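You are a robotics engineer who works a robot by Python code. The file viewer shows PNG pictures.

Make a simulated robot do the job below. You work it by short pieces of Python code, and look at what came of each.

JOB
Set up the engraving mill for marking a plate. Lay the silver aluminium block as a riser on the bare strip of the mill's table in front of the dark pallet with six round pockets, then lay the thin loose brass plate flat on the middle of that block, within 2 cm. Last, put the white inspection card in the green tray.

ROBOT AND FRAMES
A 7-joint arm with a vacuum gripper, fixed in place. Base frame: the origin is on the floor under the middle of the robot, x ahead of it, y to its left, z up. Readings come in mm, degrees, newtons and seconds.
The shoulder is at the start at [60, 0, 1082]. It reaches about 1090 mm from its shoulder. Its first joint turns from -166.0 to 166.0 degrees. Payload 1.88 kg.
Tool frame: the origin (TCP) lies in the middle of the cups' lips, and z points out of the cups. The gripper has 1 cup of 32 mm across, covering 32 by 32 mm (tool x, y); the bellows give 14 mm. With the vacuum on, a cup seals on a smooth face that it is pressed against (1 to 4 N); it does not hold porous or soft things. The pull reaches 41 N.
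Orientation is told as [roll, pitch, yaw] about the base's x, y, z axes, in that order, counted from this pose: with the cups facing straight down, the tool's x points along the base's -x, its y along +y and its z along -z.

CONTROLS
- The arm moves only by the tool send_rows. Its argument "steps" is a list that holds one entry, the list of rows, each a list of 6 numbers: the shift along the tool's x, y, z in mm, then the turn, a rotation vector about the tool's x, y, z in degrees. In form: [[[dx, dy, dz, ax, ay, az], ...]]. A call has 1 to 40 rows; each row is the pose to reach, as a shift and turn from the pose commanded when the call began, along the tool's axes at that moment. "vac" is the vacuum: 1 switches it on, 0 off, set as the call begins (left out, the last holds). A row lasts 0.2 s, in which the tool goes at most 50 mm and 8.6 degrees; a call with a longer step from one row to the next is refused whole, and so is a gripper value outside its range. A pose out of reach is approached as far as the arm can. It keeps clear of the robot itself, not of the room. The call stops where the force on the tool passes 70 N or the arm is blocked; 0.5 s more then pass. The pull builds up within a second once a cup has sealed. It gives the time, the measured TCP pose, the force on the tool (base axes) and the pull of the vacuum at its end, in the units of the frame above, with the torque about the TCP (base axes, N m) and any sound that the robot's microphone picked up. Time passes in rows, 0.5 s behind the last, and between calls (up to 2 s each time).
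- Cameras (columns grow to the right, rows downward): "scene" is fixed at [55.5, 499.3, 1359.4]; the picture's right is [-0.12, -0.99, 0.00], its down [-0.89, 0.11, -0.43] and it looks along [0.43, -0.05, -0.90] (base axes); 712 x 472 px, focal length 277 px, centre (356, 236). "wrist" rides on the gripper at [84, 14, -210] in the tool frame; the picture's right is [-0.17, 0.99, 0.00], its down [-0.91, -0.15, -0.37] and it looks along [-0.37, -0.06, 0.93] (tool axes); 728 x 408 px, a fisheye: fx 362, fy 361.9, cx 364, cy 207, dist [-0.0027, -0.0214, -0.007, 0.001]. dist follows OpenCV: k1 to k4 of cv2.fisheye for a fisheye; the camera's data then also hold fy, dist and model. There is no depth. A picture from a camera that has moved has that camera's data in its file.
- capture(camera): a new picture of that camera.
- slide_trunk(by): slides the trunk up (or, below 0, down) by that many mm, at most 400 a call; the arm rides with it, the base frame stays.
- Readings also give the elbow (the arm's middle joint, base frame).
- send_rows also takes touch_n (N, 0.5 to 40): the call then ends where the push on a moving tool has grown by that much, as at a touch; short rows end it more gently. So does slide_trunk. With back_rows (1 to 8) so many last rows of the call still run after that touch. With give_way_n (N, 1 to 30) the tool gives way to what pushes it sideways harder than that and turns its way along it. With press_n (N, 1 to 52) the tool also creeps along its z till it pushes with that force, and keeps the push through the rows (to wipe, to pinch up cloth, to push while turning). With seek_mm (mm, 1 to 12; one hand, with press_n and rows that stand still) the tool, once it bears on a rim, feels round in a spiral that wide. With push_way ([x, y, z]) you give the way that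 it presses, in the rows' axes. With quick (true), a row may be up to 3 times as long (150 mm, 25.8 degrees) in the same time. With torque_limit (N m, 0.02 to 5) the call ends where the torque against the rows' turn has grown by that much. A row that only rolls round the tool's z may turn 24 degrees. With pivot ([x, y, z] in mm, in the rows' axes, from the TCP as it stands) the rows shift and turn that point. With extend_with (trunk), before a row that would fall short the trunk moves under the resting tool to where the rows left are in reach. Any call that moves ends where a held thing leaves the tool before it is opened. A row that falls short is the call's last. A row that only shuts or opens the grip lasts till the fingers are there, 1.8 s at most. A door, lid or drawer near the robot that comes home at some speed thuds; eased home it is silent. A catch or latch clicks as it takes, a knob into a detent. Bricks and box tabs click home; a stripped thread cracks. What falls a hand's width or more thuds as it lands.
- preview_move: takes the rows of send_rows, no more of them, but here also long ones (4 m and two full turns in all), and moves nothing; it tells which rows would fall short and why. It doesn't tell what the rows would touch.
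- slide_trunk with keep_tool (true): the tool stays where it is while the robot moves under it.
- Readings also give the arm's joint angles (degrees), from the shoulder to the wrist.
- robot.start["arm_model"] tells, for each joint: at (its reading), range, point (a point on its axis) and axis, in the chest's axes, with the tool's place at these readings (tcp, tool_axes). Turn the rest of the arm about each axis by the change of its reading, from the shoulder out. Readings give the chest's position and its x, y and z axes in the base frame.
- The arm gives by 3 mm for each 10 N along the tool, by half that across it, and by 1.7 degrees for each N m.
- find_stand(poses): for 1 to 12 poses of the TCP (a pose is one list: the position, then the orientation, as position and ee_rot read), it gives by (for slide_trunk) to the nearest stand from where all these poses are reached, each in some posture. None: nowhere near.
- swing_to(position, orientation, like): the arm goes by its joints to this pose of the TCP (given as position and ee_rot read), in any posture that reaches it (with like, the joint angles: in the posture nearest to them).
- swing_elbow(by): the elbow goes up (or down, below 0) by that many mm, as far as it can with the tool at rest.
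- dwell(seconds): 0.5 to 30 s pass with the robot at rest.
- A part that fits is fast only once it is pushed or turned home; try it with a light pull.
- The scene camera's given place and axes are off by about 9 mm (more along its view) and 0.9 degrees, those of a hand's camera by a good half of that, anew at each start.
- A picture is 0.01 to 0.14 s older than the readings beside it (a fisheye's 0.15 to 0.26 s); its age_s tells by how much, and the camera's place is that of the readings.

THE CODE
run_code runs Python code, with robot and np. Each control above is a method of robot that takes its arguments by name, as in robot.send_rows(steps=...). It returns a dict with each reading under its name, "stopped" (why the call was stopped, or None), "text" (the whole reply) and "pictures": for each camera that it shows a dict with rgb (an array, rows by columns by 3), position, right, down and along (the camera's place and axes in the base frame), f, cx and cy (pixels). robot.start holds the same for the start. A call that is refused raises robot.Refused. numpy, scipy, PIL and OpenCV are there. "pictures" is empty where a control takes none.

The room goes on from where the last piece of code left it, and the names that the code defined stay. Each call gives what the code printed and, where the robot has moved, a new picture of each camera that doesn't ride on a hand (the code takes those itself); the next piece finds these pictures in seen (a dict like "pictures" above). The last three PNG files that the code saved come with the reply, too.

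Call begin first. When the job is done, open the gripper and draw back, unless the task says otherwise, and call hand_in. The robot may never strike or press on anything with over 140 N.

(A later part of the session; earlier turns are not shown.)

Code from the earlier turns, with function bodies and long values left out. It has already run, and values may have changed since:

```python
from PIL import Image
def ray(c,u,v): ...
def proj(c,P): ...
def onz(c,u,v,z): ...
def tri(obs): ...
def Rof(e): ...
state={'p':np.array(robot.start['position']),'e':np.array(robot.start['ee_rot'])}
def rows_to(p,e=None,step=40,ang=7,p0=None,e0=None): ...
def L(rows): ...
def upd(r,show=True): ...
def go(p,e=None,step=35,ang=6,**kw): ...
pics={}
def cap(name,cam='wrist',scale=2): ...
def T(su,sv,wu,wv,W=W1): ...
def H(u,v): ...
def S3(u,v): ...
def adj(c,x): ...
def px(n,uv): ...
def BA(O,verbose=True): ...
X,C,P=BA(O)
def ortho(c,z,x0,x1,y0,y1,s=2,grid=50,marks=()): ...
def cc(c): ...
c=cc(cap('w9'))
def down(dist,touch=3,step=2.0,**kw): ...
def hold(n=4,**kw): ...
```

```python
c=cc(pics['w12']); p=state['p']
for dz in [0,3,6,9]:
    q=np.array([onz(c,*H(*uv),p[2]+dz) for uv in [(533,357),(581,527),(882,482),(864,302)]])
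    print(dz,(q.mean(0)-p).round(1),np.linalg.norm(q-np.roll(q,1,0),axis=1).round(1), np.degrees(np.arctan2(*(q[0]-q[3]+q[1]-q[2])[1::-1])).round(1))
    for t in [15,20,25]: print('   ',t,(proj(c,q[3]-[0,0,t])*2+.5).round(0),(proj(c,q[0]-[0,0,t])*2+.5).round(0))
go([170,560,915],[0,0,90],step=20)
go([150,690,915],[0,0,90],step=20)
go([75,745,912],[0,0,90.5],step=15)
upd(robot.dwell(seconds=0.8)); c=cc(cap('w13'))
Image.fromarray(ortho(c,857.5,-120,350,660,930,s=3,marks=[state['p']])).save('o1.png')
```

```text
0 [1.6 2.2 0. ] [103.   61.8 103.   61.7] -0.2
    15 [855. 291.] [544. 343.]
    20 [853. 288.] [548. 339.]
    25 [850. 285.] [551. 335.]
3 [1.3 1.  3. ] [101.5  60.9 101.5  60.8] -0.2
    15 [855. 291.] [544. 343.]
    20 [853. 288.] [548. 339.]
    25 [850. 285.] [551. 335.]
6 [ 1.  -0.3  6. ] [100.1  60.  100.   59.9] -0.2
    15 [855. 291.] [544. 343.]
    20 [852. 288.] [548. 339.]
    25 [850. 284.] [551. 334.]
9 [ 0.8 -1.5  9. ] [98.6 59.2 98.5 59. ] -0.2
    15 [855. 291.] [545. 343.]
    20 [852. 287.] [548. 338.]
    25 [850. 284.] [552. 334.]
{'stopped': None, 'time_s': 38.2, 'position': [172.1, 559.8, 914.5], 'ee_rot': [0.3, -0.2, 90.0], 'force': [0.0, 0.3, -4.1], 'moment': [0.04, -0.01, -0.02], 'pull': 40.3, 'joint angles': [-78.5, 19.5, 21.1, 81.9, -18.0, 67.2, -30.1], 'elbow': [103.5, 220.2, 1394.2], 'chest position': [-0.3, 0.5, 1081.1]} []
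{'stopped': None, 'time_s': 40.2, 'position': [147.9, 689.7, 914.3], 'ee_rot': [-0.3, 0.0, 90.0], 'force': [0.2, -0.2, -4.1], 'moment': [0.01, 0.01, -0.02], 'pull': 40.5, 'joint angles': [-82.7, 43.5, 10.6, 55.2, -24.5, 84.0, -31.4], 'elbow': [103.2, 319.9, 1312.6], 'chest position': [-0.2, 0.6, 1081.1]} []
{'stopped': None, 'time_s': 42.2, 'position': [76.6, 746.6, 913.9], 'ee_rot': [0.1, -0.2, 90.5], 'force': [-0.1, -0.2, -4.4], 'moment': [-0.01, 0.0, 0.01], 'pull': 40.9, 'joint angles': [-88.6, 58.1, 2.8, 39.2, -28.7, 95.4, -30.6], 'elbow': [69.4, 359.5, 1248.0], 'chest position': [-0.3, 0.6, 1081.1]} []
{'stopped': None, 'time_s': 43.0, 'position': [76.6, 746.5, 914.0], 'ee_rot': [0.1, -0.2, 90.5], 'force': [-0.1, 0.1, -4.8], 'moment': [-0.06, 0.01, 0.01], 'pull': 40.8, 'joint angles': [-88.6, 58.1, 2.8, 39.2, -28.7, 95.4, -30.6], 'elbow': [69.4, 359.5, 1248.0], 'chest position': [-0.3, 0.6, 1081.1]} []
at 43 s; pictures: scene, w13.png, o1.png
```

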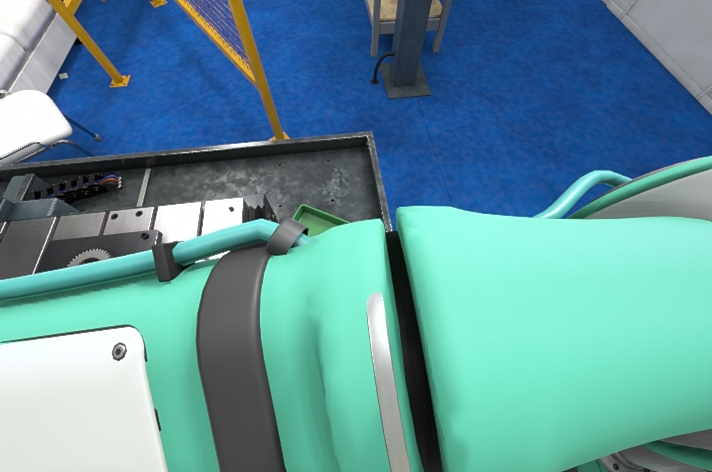

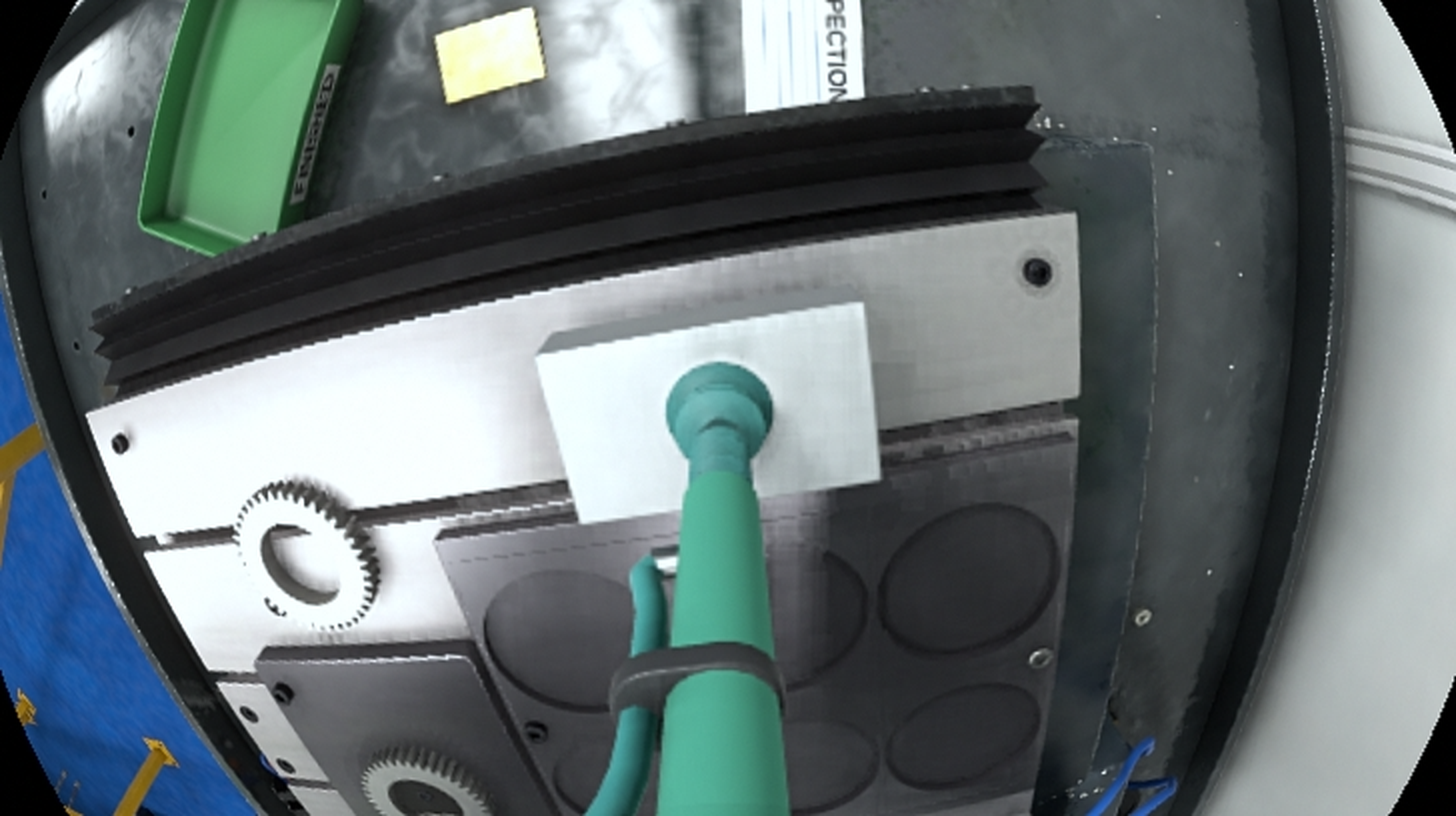

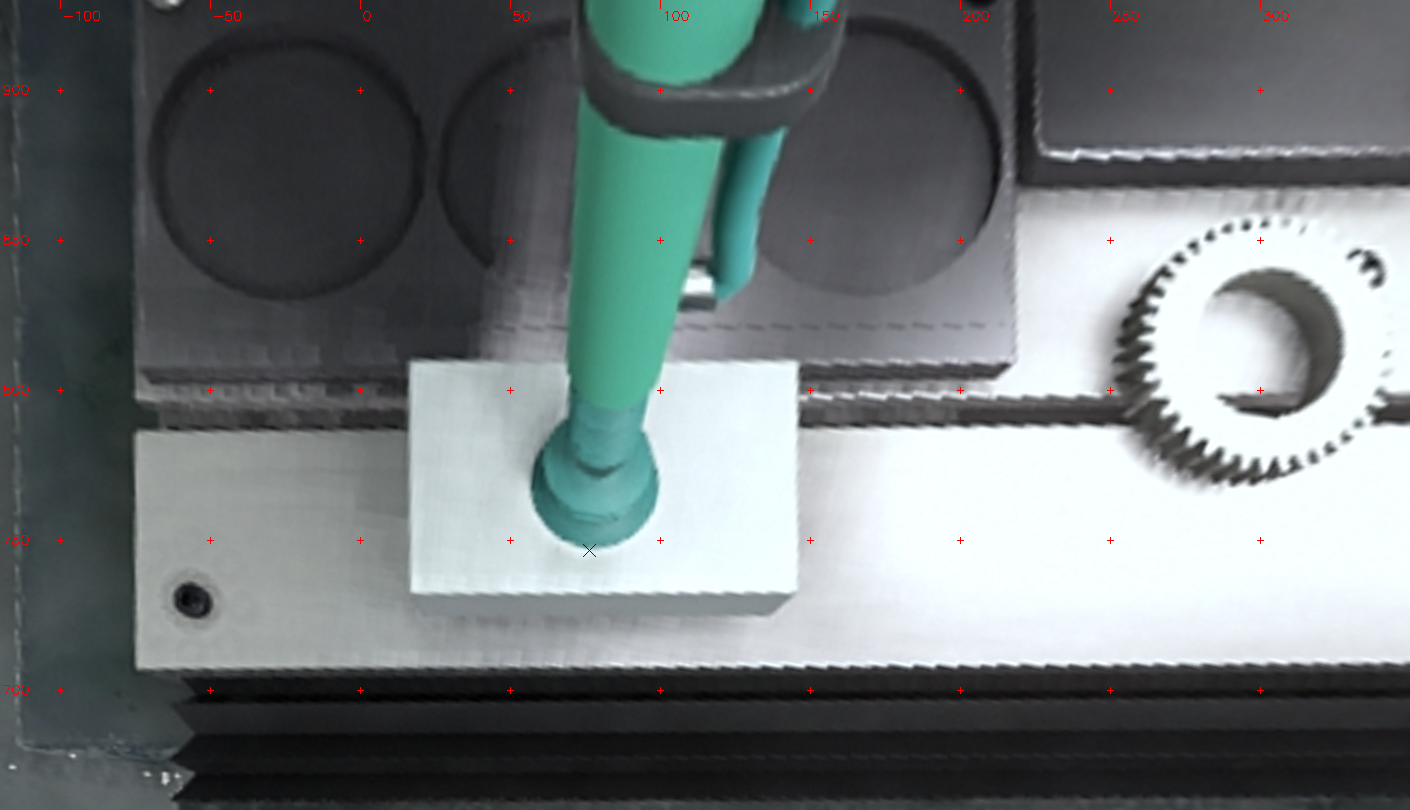

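```python
go([70,747,895],[0,0,90.4],step=8)
upd(robot.dwell(seconds=0.6))
r=down(30,touch=5,step=1.5)
upd(robot.dwell(seconds=0.8)); c=cc(cap('w14'))
Image.fromarray(ortho(c,857.5,-120,350,660,930,s=3,marks=[state['p']])).save('o1.png')
```

```text
{'stopped': None, 'time_s': 44.7, 'position': [70.1, 745.1, 895.9], 'ee_rot': [0.1, 0.3, 90.4], 'force': [0.3, 0.5, -3.8], 'moment': [-0.02, -0.01, 0.01], 'pull': 40.2, 'joint angles': [-89.1, 58.9, 3.6, 39.2, -28.1, 94.0, -29.6], 'elbow': [65.7, 360.7, 1242.1], 'chest position': [-0.3, 0.6, 1081.1]} []
{'stopped': None, 'time_s': 45.3, 'position': [71.8, 745.4, 894.8], 'ee_rot': [0.0, 0.4, 90.4], 'force': [0.0, -0.5, -4.3], 'moment': [-0.02, -0.01, 0.02], 'pull': 40.7, 'joint angles': [-89.0, 59.1, 3.5, 39.1, -28.1, 94.2, -29.7], 'elbow': [64.4, 363.9, 1242.8], 'chest position': [-0.3, 0.7, 1081.1]} []
{'stopped': "stopped in row 16: the force on the tool changed by as much as was asked; the commanded pose now lies on the row's line, as far along as the tool got", 'time_s': 49.0, 'position': [69.4, 743.5, 875.0], 'ee_rot': [0.0, 0.0, 90.5], 'force': [-0.9, 0.2, -2.2], 'moment': [0.03, 0.0, -0.03], 'pull': 40.5, 'joint angles': [-89.1, 58.4, 5.3, 40.5, -26.5, 90.4, -28.1], 'elbow': [65.0, 362.2, 1239.4], 'chest position': [-0.3, 0.5, 1081.0]} []
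{'stopped': None, 'time_s': 49.8, 'position': [69.5, 743.7, 875.0], 'ee_rot': [0.0, 0.0, 90.5], 'force': [0.2, -1.0, -3.3], 'moment': [0.01, 0.0, 0.04], 'pull': 40.2, 'joint angles': [-89.1, 58.4, 5.2, 40.5, -26.6, 90.4, -28.1], 'elbow': [65.0, 362.2, 1239.4], 'chest position': [-0.3, 0.6, 1081.1]} []
at 50 s; pictures: scene, w14.png, o1.png
```

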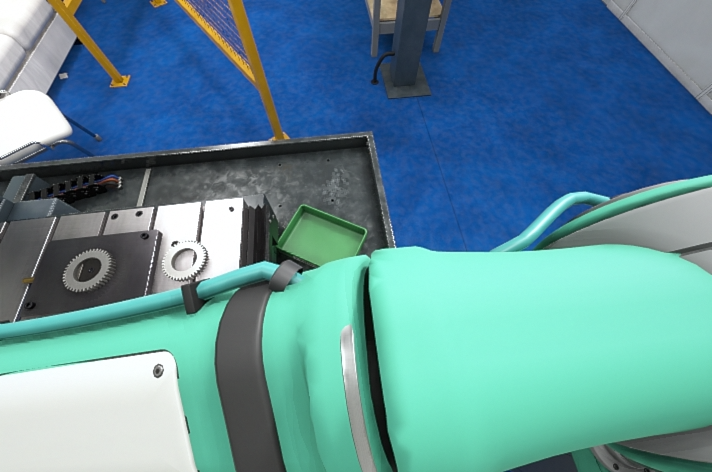

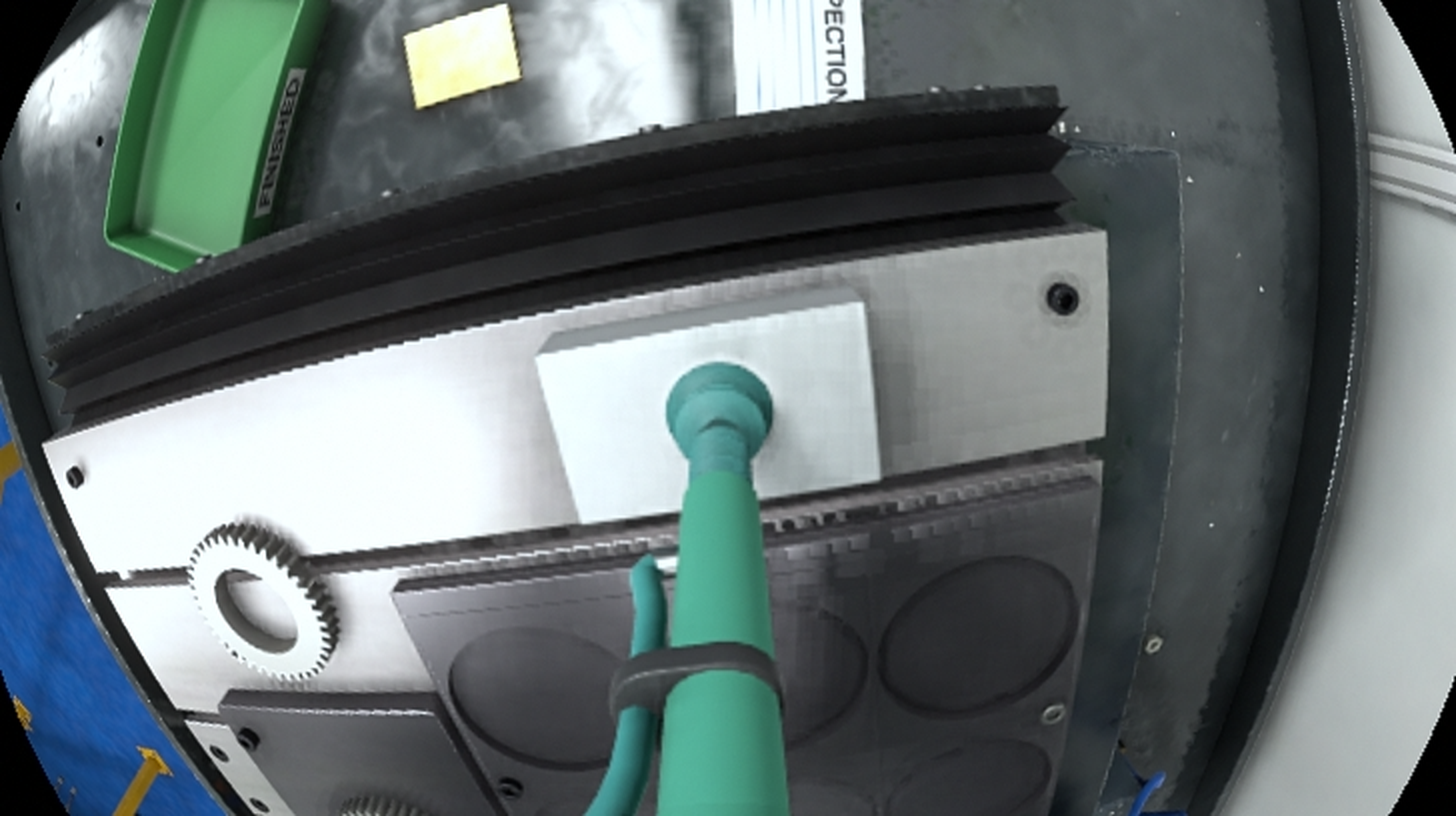

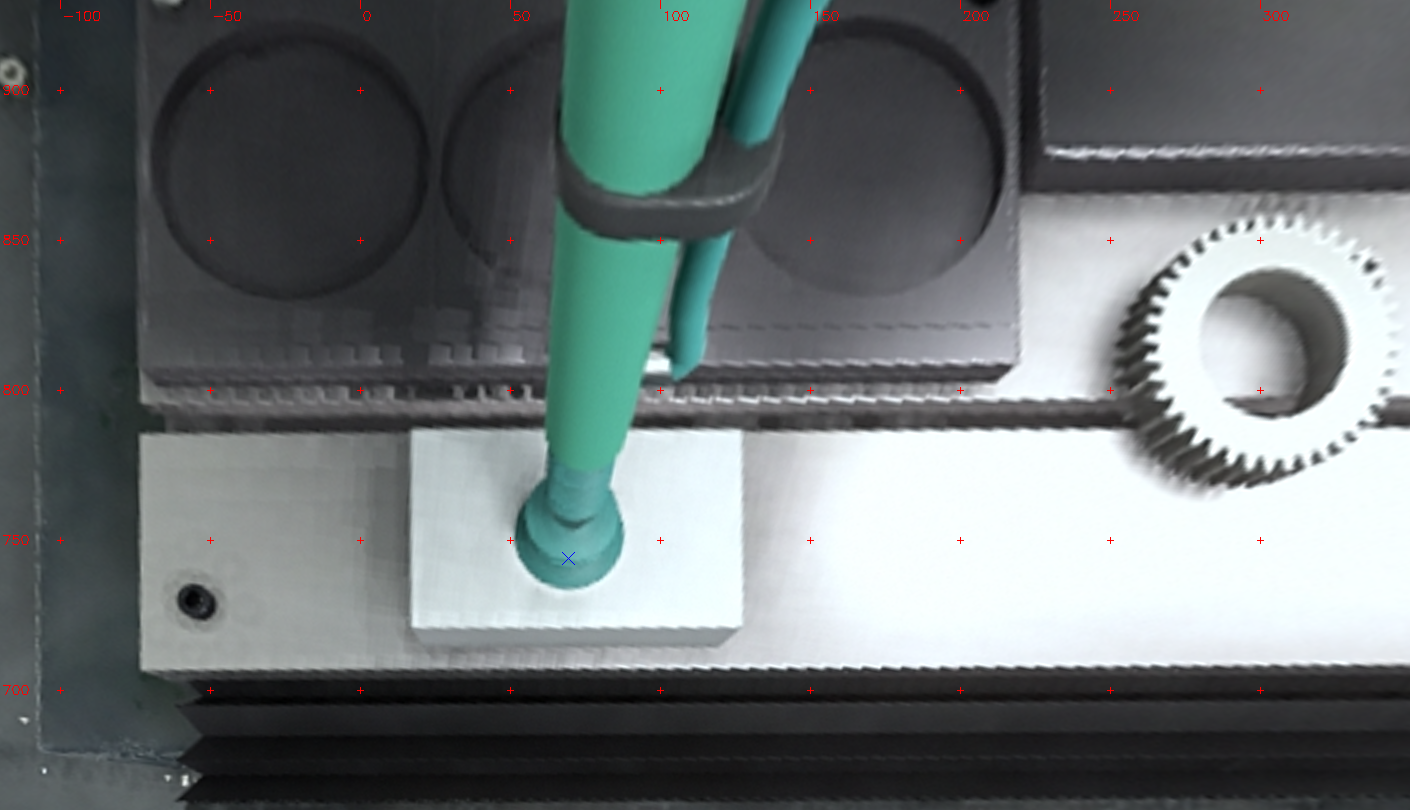

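```python
upd(robot.send_rows(steps=L([[0,0,1,0,0,0],[0,0,2,0,0,0],[0,0,3,0,0,0],[0,0,3,0,0,0],[0,0,3,0,0,0]])))
upd(robot.dwell(seconds=0.8))
```

```text
{'stopped': None, 'time_s': 50.8, 'position': [69.6, 743.4, 874.5], 'ee_rot': [0.1, -0.2, 90.5], 'force': [1.6, 1.2, 3.1], 'moment': [0.08, 0.0, 0.0], 'pull': 40.8, 'joint angles': [-89.1, 58.0, 5.6, 40.9, -26.3, 89.7, -27.8], 'elbow': [65.6, 363.6, 1237.7], 'chest position': [-0.2, 0.3, 1081.1]} []
{'stopped': None, 'time_s': 51.6, 'position': [69.4, 745.0, 875.2], 'ee_rot': [0.1, -0.2, 90.4], 'force': [1.1, 1.6, 1.4], 'moment': [0.08, 0.03, -0.04], 'pull': 40.7, 'joint angles': [-89.1, 58.0, 5.6, 40.9, -26.3, 89.7, -27.8], 'elbow': [65.6, 363.6, 1237.7], 'chest position': [-0.2, 0.3, 1081.1]} []
at 52 s; pictures: scene
```

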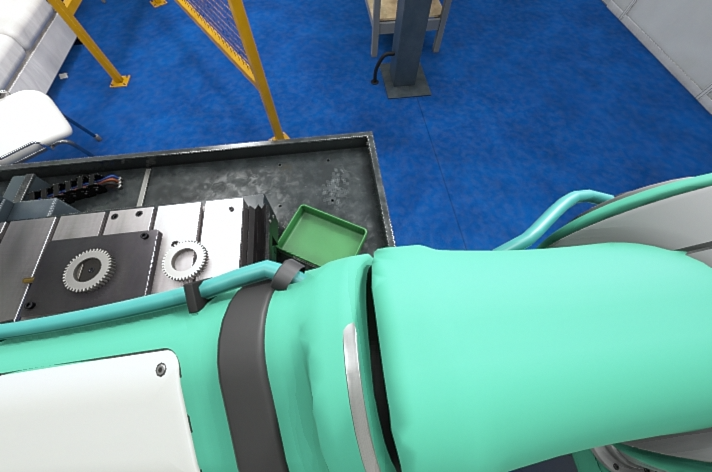

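```python
hold(6,vac=0)
go([69.5,745,912],[0,0,90.4],step=7)
upd(robot.dwell(seconds=0.6)); c=cc(cap('w15'))
a=ortho(c,881,-30,200,690,820,s=3,marks=[state['p']])
go([160,705,915],[0,0,90],step=25)
upd(robot.dwell(seconds=0.6)); c=cc(cap('w16'))
Image.fromarray(np.hstack([a,ortho(c,881,-30,200,690,820,s=3)])).save('o1.png')
```

```text
{'stopped': None, 'time_s': 53.4, 'position': [68.2, 744.9, 872.5], 'ee_rot': [0.1, 0.4, 90.4], 'force': [-0.3, -0.8, 0.6], 'moment': [0.02, -0.05, -0.01], 'pull': 0.0, 'joint angles': [-89.2, 58.5, 5.3, 40.6, -26.6, 90.4, -28.0], 'elbow': [65.7, 366.1, 1238.9], 'chest position': [-0.9, 2.7, 1081.3]} []
{'stopped': None, 'time_s': 55.1, 'position': [70.4, 744.5, 912.2], 'ee_rot': [0.1, -0.1, 90.5], 'force': [-0.4, -1.1, 0.2], 'moment': [0.0, -0.01, -0.01], 'pull': 0.1, 'joint angles': [-89.1, 57.3, 3.4, 40.0, -28.4, 94.7, -29.9], 'elbow': [67.4, 358.2, 1251.5], 'chest position': [-0.8, 2.8, 1081.3]} []
{'stopped': None, 'time_s': 55.7, 'position': [70.2, 744.9, 912.2], 'ee_rot': [0.1, -0.1, 90.5], 'force': [0.3, 0.5, 0.6], 'moment': [0.0, -0.02, 0.0], 'pull': 0.0, 'joint angles': [-89.1, 57.5, 3.2, 39.8, -28.5, 94.9, -29.9], 'elbow': [67.8, 358.8, 1251.4], 'chest position': [-0.8, 2.7, 1081.3]} []
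{'stopped': None, 'time_s': 56.9, 'position': [160.4, 706.0, 913.4], 'ee_rot': [0.2, -0.1, 90.0], 'force': [-0.4, 1.1, 0.3], 'moment': [0.01, -0.01, 0.02], 'pull': 0.0, 'joint angles': [-81.7, 47.3, 8.7, 50.9, -25.0, 86.7, -33.6], 'elbow': [110.3, 331.0, 1293.0], 'chest position': [-0.7, 2.7, 1081.3]} []
{'stopped': None, 'time_s': 57.5, 'position': [160.5, 706.1, 913.7], 'ee_rot': [0.1, -0.1, 90.0], 'force': [0.6, -0.4, -0.8], 'moment': [0.0, -0.02, 0.01], 'pull': 0.1, 'joint angles': [-81.8, 47.4, 8.7, 50.8, -25.1, 86.8, -33.6], 'elbow': [110.3, 331.0, 1293.0], 'chest position': [-0.6, 2.6, 1081.3]} []
at 57 s; pictures: scene, w15.png, w16.png, o1.png
```

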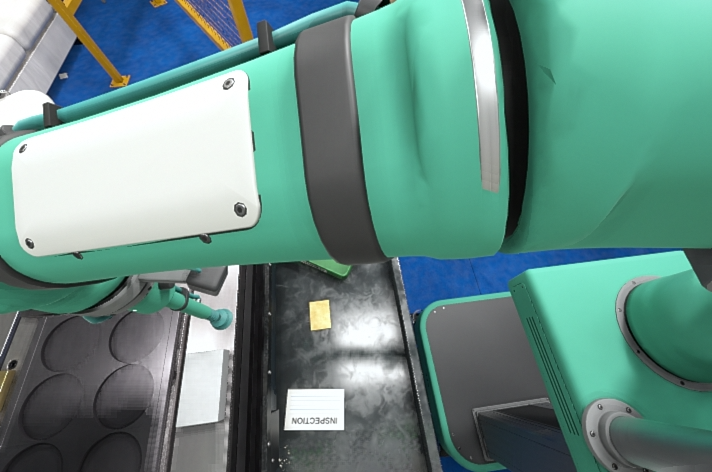

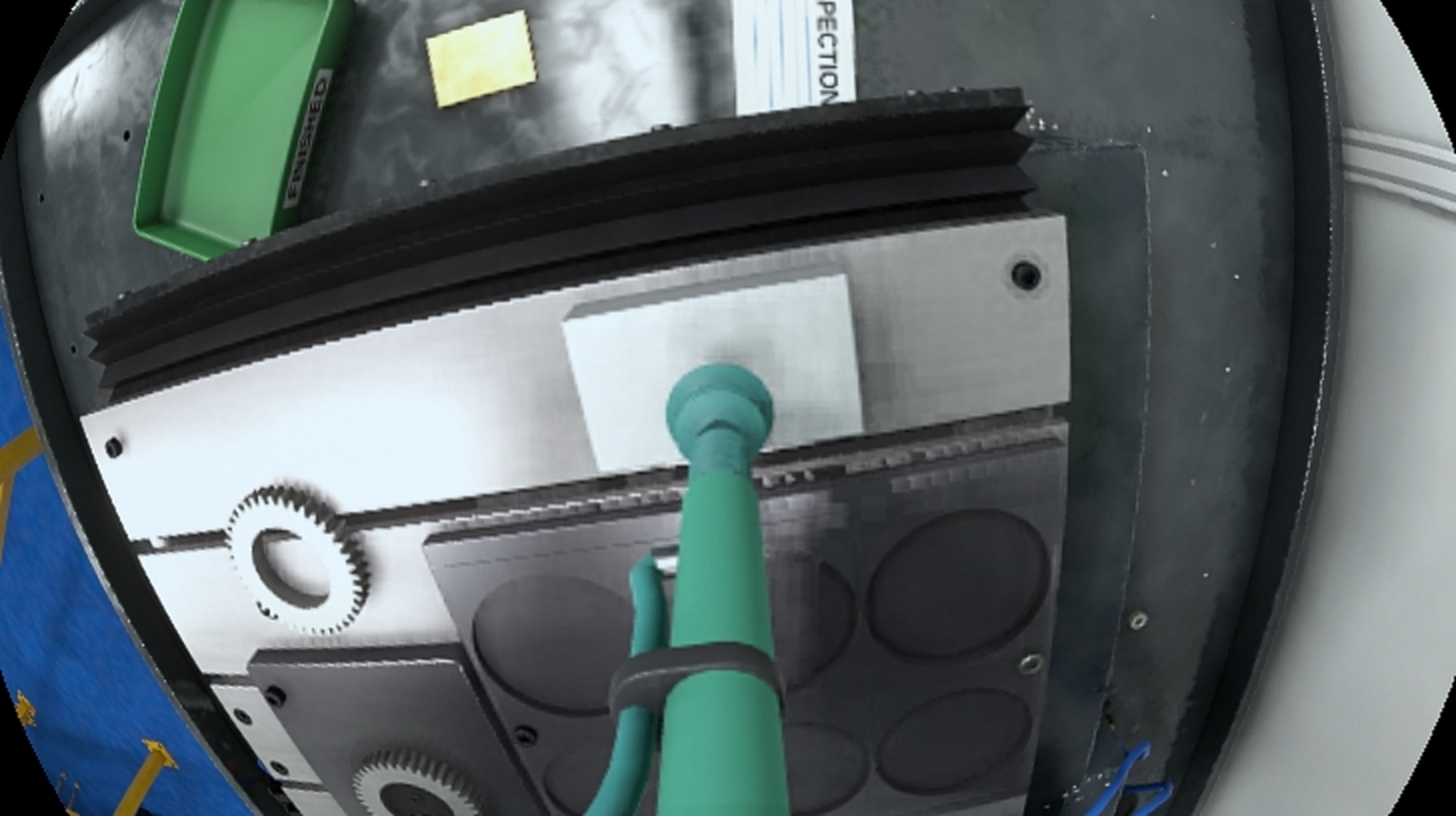

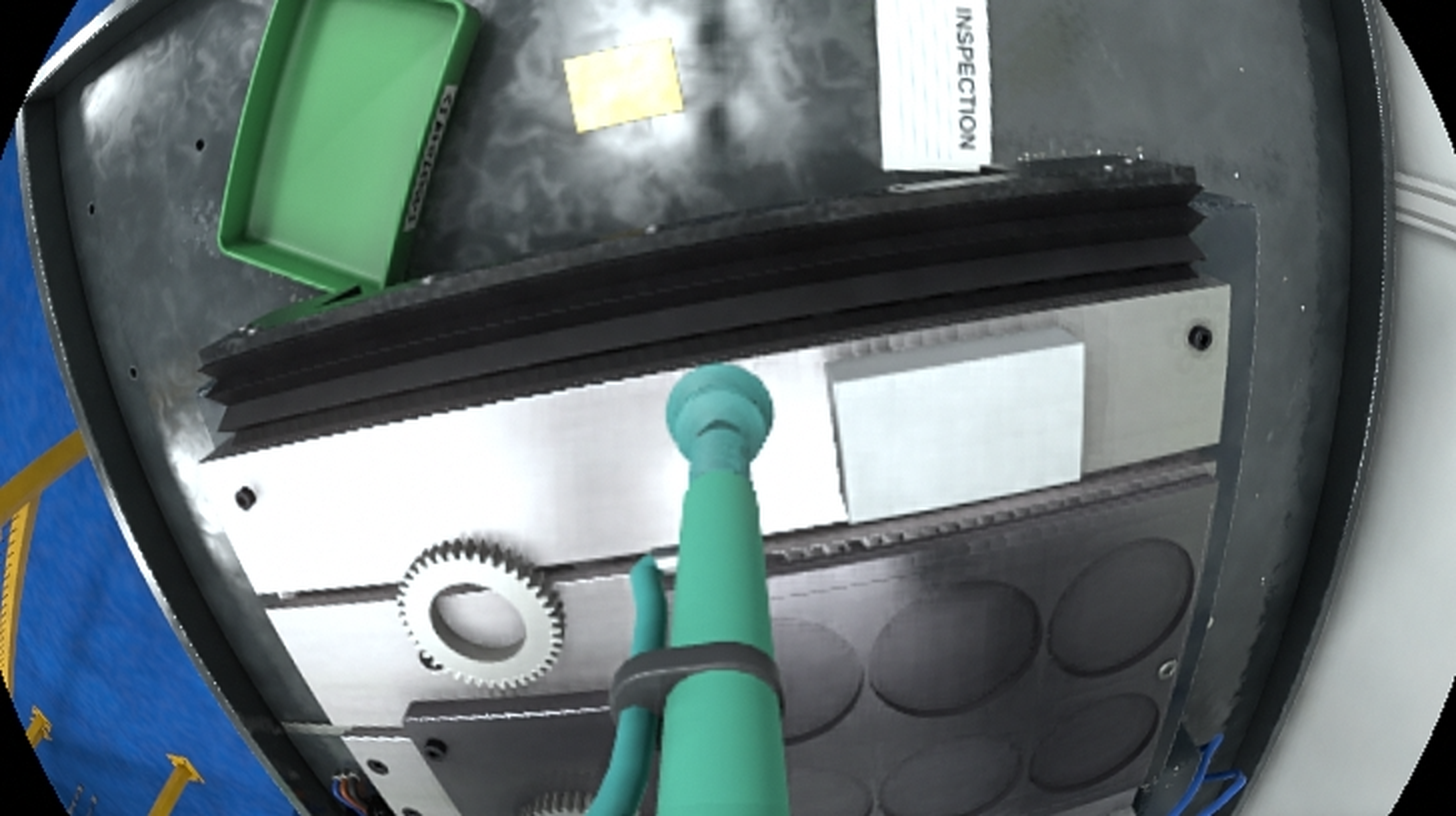

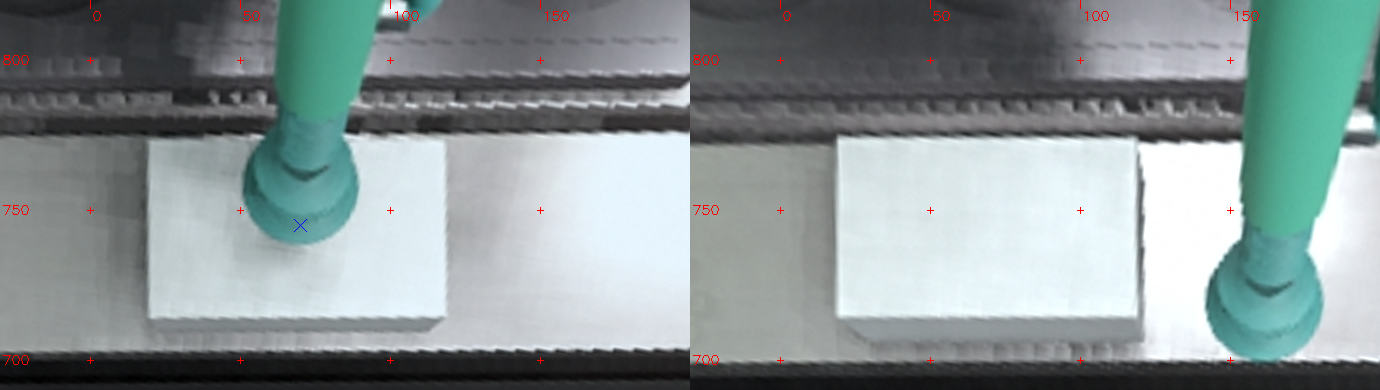

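```python
R1=Rof([-0.3,0,55]); p1=np.array([357.6,400.1,972.1])
for n,uv in [('box top-left',(380,56)),('box low-left',(377,78)),('box bottom',(385,89)),('box bottom r',(395,91)),('body low l',(397,93)),('body low r',(430,97)),('flange l',(391,32)),('tube top',(410,103))]:
    o,d=ray(C['s0'],*uv); o=R1.T@(o-p1); d=R1.T@d
    print(n,[(o+d*(y-o[1])/d[1]).round(0) for y in (-15,0,15)])
go([195,570,900],[0,0,90],step=30)
go([197.5,570,760],[0,0,90],step=30)
go([197.5,578.5,690],[0,0,90],step=20)
upd(robot.dwell(seconds=0.7)); c=cc(cap('w17'))
Image.fromarray(ortho(c,653,100,300,500,680,s=4,marks=[state['p']])).save('o1.png')
```

```text
box top-left [array([ -51.,  -15., -185.]), array([ -45.,    0., -195.]), array([ -39.,   15., -204.])]
box low-left [array([ -53.,  -15., -156.]), array([ -47.,    0., -167.]), array([ -40.,   15., -178.])]
box bottom [array([ -40.,  -15., -145.]), array([ -35.,    0., -156.]), array([ -29.,   15., -168.])]
box bottom r [array([ -26.,  -15., -147.]), array([ -21.,    0., -158.]), array([ -16.,   15., -170.])]
body low l [array([ -23.,  -15., -145.]), array([ -18.,    0., -156.]), array([ -13.,   15., -168.])]
body low r [array([  21.,  -15., -155.]), array([  24.,    0., -166.]), array([  27.,   15., -177.])]
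flange l [array([ -40.,  -15., -214.]), array([ -34.,    0., -223.]), array([ -29.,   15., -231.])]
tube top [array([  -3.,  -15., -137.]), array([   1.,    0., -149.]), array([   6.,   15., -161.])]
{'stopped': None, 'time_s': 58.9, 'position': [194.2, 570.1, 901.5], 'ee_rot': [-0.1, 0.0, 90.0], 'force': [-0.6, -0.8, 0.1], 'moment': [-0.01, -0.02, 0.01], 'pull': 0.0, 'joint angles': [-76.8, 22.1, 21.6, 79.1, -18.5, 67.0, -31.4], 'elbow': [115.3, 235.8, 1383.6], 'chest position': [-0.6, 2.3, 1081.3]} []
{'stopped': None, 'time_s': 60.3, 'position': [199.5, 567.6, 758.9], 'ee_rot': [-0.2, 0.3, 89.9], 'force': [0.1, 0.7, 0.2], 'moment': [0.0, -0.04, 0.01], 'pull': 0.0, 'joint angles': [-76.3, 31.2, 28.5, 77.1, -13.7, 50.5, -26.7], 'elbow': [128.4, 283.5, 1317.6], 'chest position': [-0.5, 2.3, 1081.4]} []
{'stopped': None, 'time_s': 61.5, 'position': [197.4, 578.9, 691.0], 'ee_rot': [0.2, 0.0, 90.0], 'force': [0.0, 0.0, -0.6], 'moment': [0.02, 0.02, 0.02], 'pull': 0.0, 'joint angles': [-76.5, 38.6, 30.2, 72.4, -11.3, 44.9, -25.5], 'elbow': [133.1, 311.1, 1272.8], 'chest position': [-0.5, 2.4, 1081.3]} []
{'stopped': None, 'time_s': 62.2, 'position': [197.4, 578.6, 691.0], 'ee_rot': [0.2, -0.1, 90.0], 'force': [0.8, -0.3, 0.6], 'moment': [-0.02, 0.01, 0.01], 'pull': 0.1, 'joint angles': [-76.5, 38.5, 30.2, 72.5, -11.2, 44.7, -25.4], 'elbow': [133.1, 311.1, 1272.8], 'chest position': [-0.5, 2.4, 1081.3]} []
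at 62 s; pictures: scene, w17.png, o1.png
```

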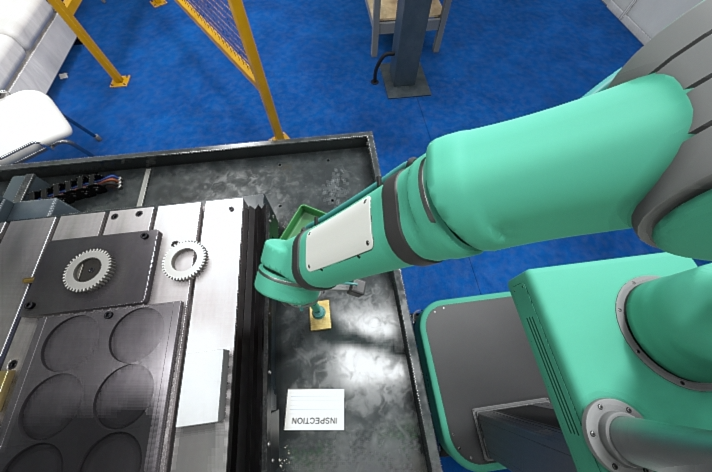

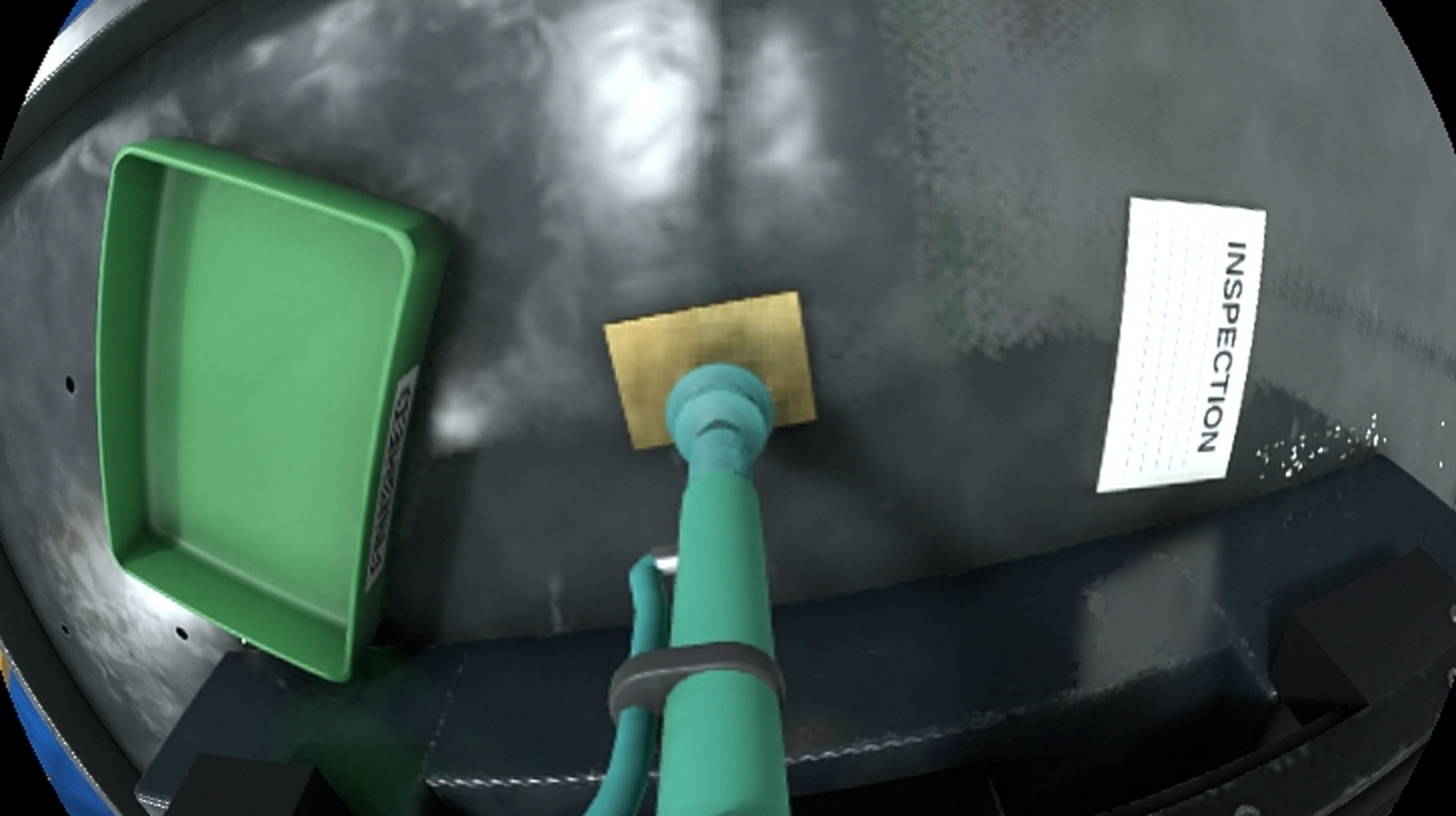

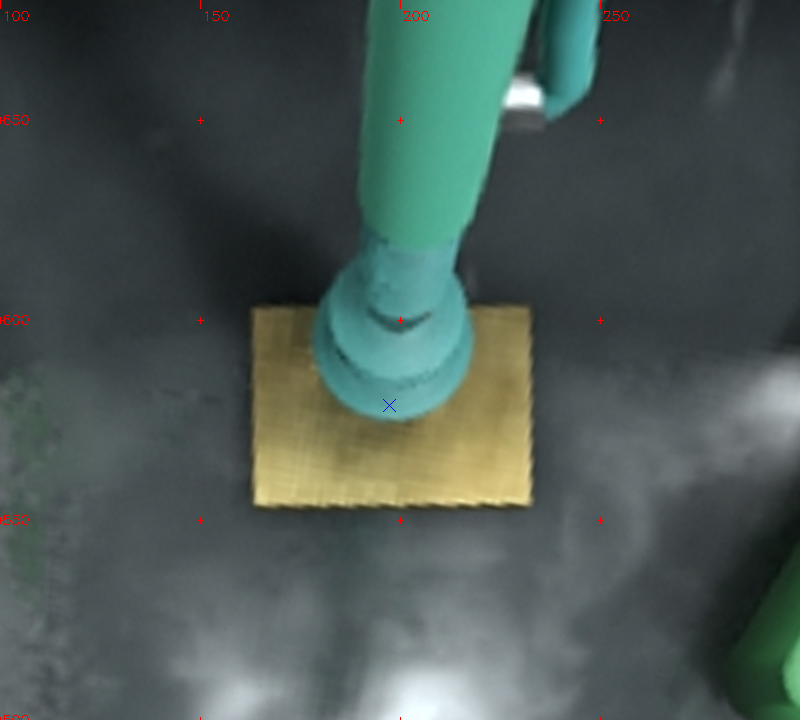

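```python
go([198,578.5,665],[0,0,90],step=10)
r=down(24,touch=3,step=1.5)
r=hold(5,vac=1)
cap('w18')
```

```text
{'stopped': None, 'time_s': 63.1, 'position': [195.7, 578.1, 664.9], 'ee_rot': [0.2, 0.0, 90.0], 'force': [-0.4, 0.0, -0.9], 'moment': [-0.01, 0.02, -0.01], 'pull': 0.1, 'joint angles': [-76.5, 41.2, 30.9, 71.0, -10.6, 42.7, -24.8], 'elbow': [140.1, 321.2, 1255.3], 'chest position': [-0.5, 2.5, 1081.3]} []
{'stopped': None, 'time_s': 66.7, 'position': [197.0, 580.7, 642.0], 'ee_rot': [0.2, -0.1, 90.0], 'force': [0.8, -0.5, 1.6], 'moment': [-0.03, -0.02, 0.01], 'pull': 0.1, 'joint angles': [-76.6, 43.9, 31.3, 69.2, -10.1, 41.0, -24.4], 'elbow': [137.0, 329.3, 1234.0], 'chest position': [-0.5, 2.4, 1081.3]} []
{'stopped': None, 'time_s': 68.3, 'position': [196.1, 580.2, 642.1], 'ee_rot': [-0.2, -0.1, 90.0], 'force': [-0.1, -1.0, -0.2], 'moment': [0.01, -0.02, -0.02], 'pull': 40.5, 'joint angles': [-76.8, 44.1, 31.2, 69.1, -10.8, 41.1, -23.7], 'elbow': [141.1, 329.5, 1235.0], 'chest position': [-0.6, 0.9, 1082.5]} []
at 68 s; pictures: scene, w18.png
```

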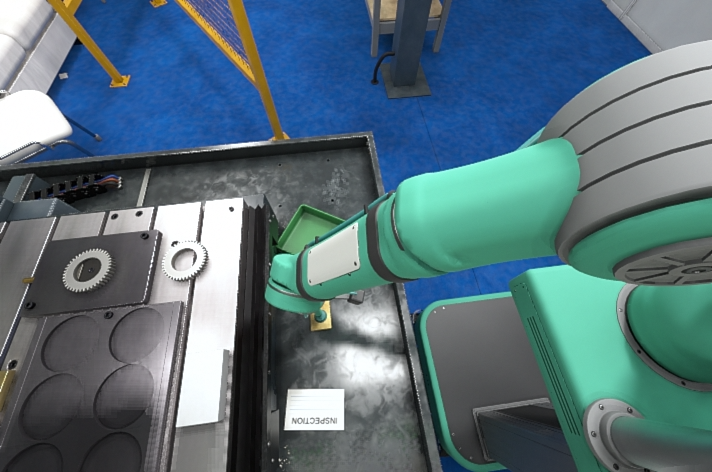

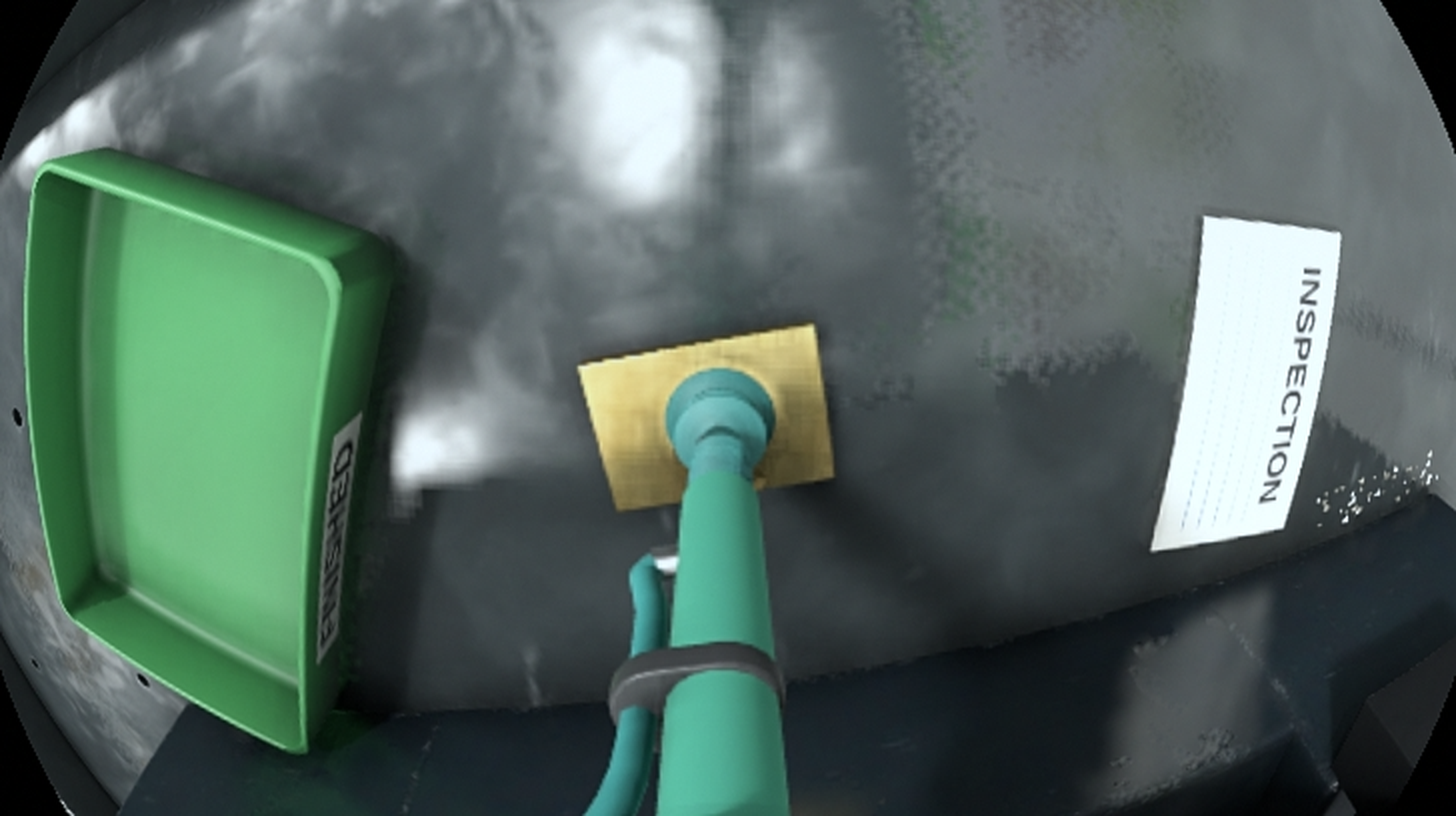

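```python
go([196,578,690],[0,0,90],step=10)
upd(robot.dwell(seconds=0.6)); cap('w19')
if state['r']['pull']>30:
    go([190,570,915],[0,0,90],step=25)
    go([160,700,915],[0,0,90],step=25)
    upd(robot.dwell(seconds=0.7)); c=cc(cap('w20'))
    Image.fromarray(np.hstack([ortho(c,881,-30,220,650,820,s=3),ortho(c,state['p'][2]+9,-30,220,650,820,s=3,marks=[state['p']])])).save('o1.png')
```

```text
{'stopped': None, 'time_s': 69.8, 'position': [196.6, 578.1, 689.5], 'ee_rot': [-0.2, -0.1, 90.0], 'force': [0.3, 0.2, -0.9], 'moment': [0.02, 0.02, -0.03], 'pull': 40.7, 'joint angles': [-76.7, 38.7, 30.4, 72.4, -11.8, 44.6, -24.7], 'elbow': [133.3, 313.9, 1271.3], 'chest position': [-0.6, 1.1, 1082.5]} []
{'stopped': None, 'time_s': 70.4, 'position': [196.6, 578.0, 689.4], 'ee_rot': [-0.2, -0.1, 90.0], 'force': [-0.5, 1.2, -2.4], 'moment': [0.01, 0.03, 0.0], 'pull': 40.3, 'joint angles': [-76.7, 38.7, 30.4, 72.4, -11.7, 44.6, -24.7], 'elbow': [133.3, 313.9, 1271.3], 'chest position': [-0.6, 1.0, 1082.5]} []
{'stopped': None, 'time_s': 73.0, 'position': [192.2, 569.9, 915.7], 'ee_rot': [0.4, 0.0, 90.1], 'force': [-0.8, 0.3, -1.9], 'moment': [-0.01, 0.01, 0.06], 'pull': 41.2, 'joint angles': [-76.7, 21.7, 20.9, 78.3, -18.8, 69.6, -32.6], 'elbow': [114.2, 232.4, 1387.9], 'chest position': [-0.6, 0.9, 1082.5]} []
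{'stopped': None, 'time_s': 74.6, 'position': [160.1, 698.7, 915.7], 'ee_rot': [-0.3, 0.1, 90.1], 'force': [0.0, 0.3, -1.2], 'moment': [-0.03, -0.02, -0.01], 'pull': 40.1, 'joint angles': [-82.0, 46.1, 9.7, 51.5, -25.5, 86.5, -33.2], 'elbow': [105.6, 326.5, 1298.2], 'chest position': [-0.6, 1.1, 1082.5]} []
{'stopped': None, 'time_s': 75.3, 'position': [160.0, 699.2, 915.1], 'ee_rot': [-0.3, 0.0, 90.1], 'force': [0.7, -0.1, -2.0], 'moment': [-0.01, -0.01, -0.03], 'pull': 41.1, 'joint angles': [-81.9, 45.9, 9.8, 51.7, -25.3, 86.2, -33.1], 'elbow': [107.9, 325.9, 1301.6], 'chest position': [-0.6, 1.0, 1082.5]} []
at 75 s; pictures: scene, w19.png, w20.png, o1.png
```

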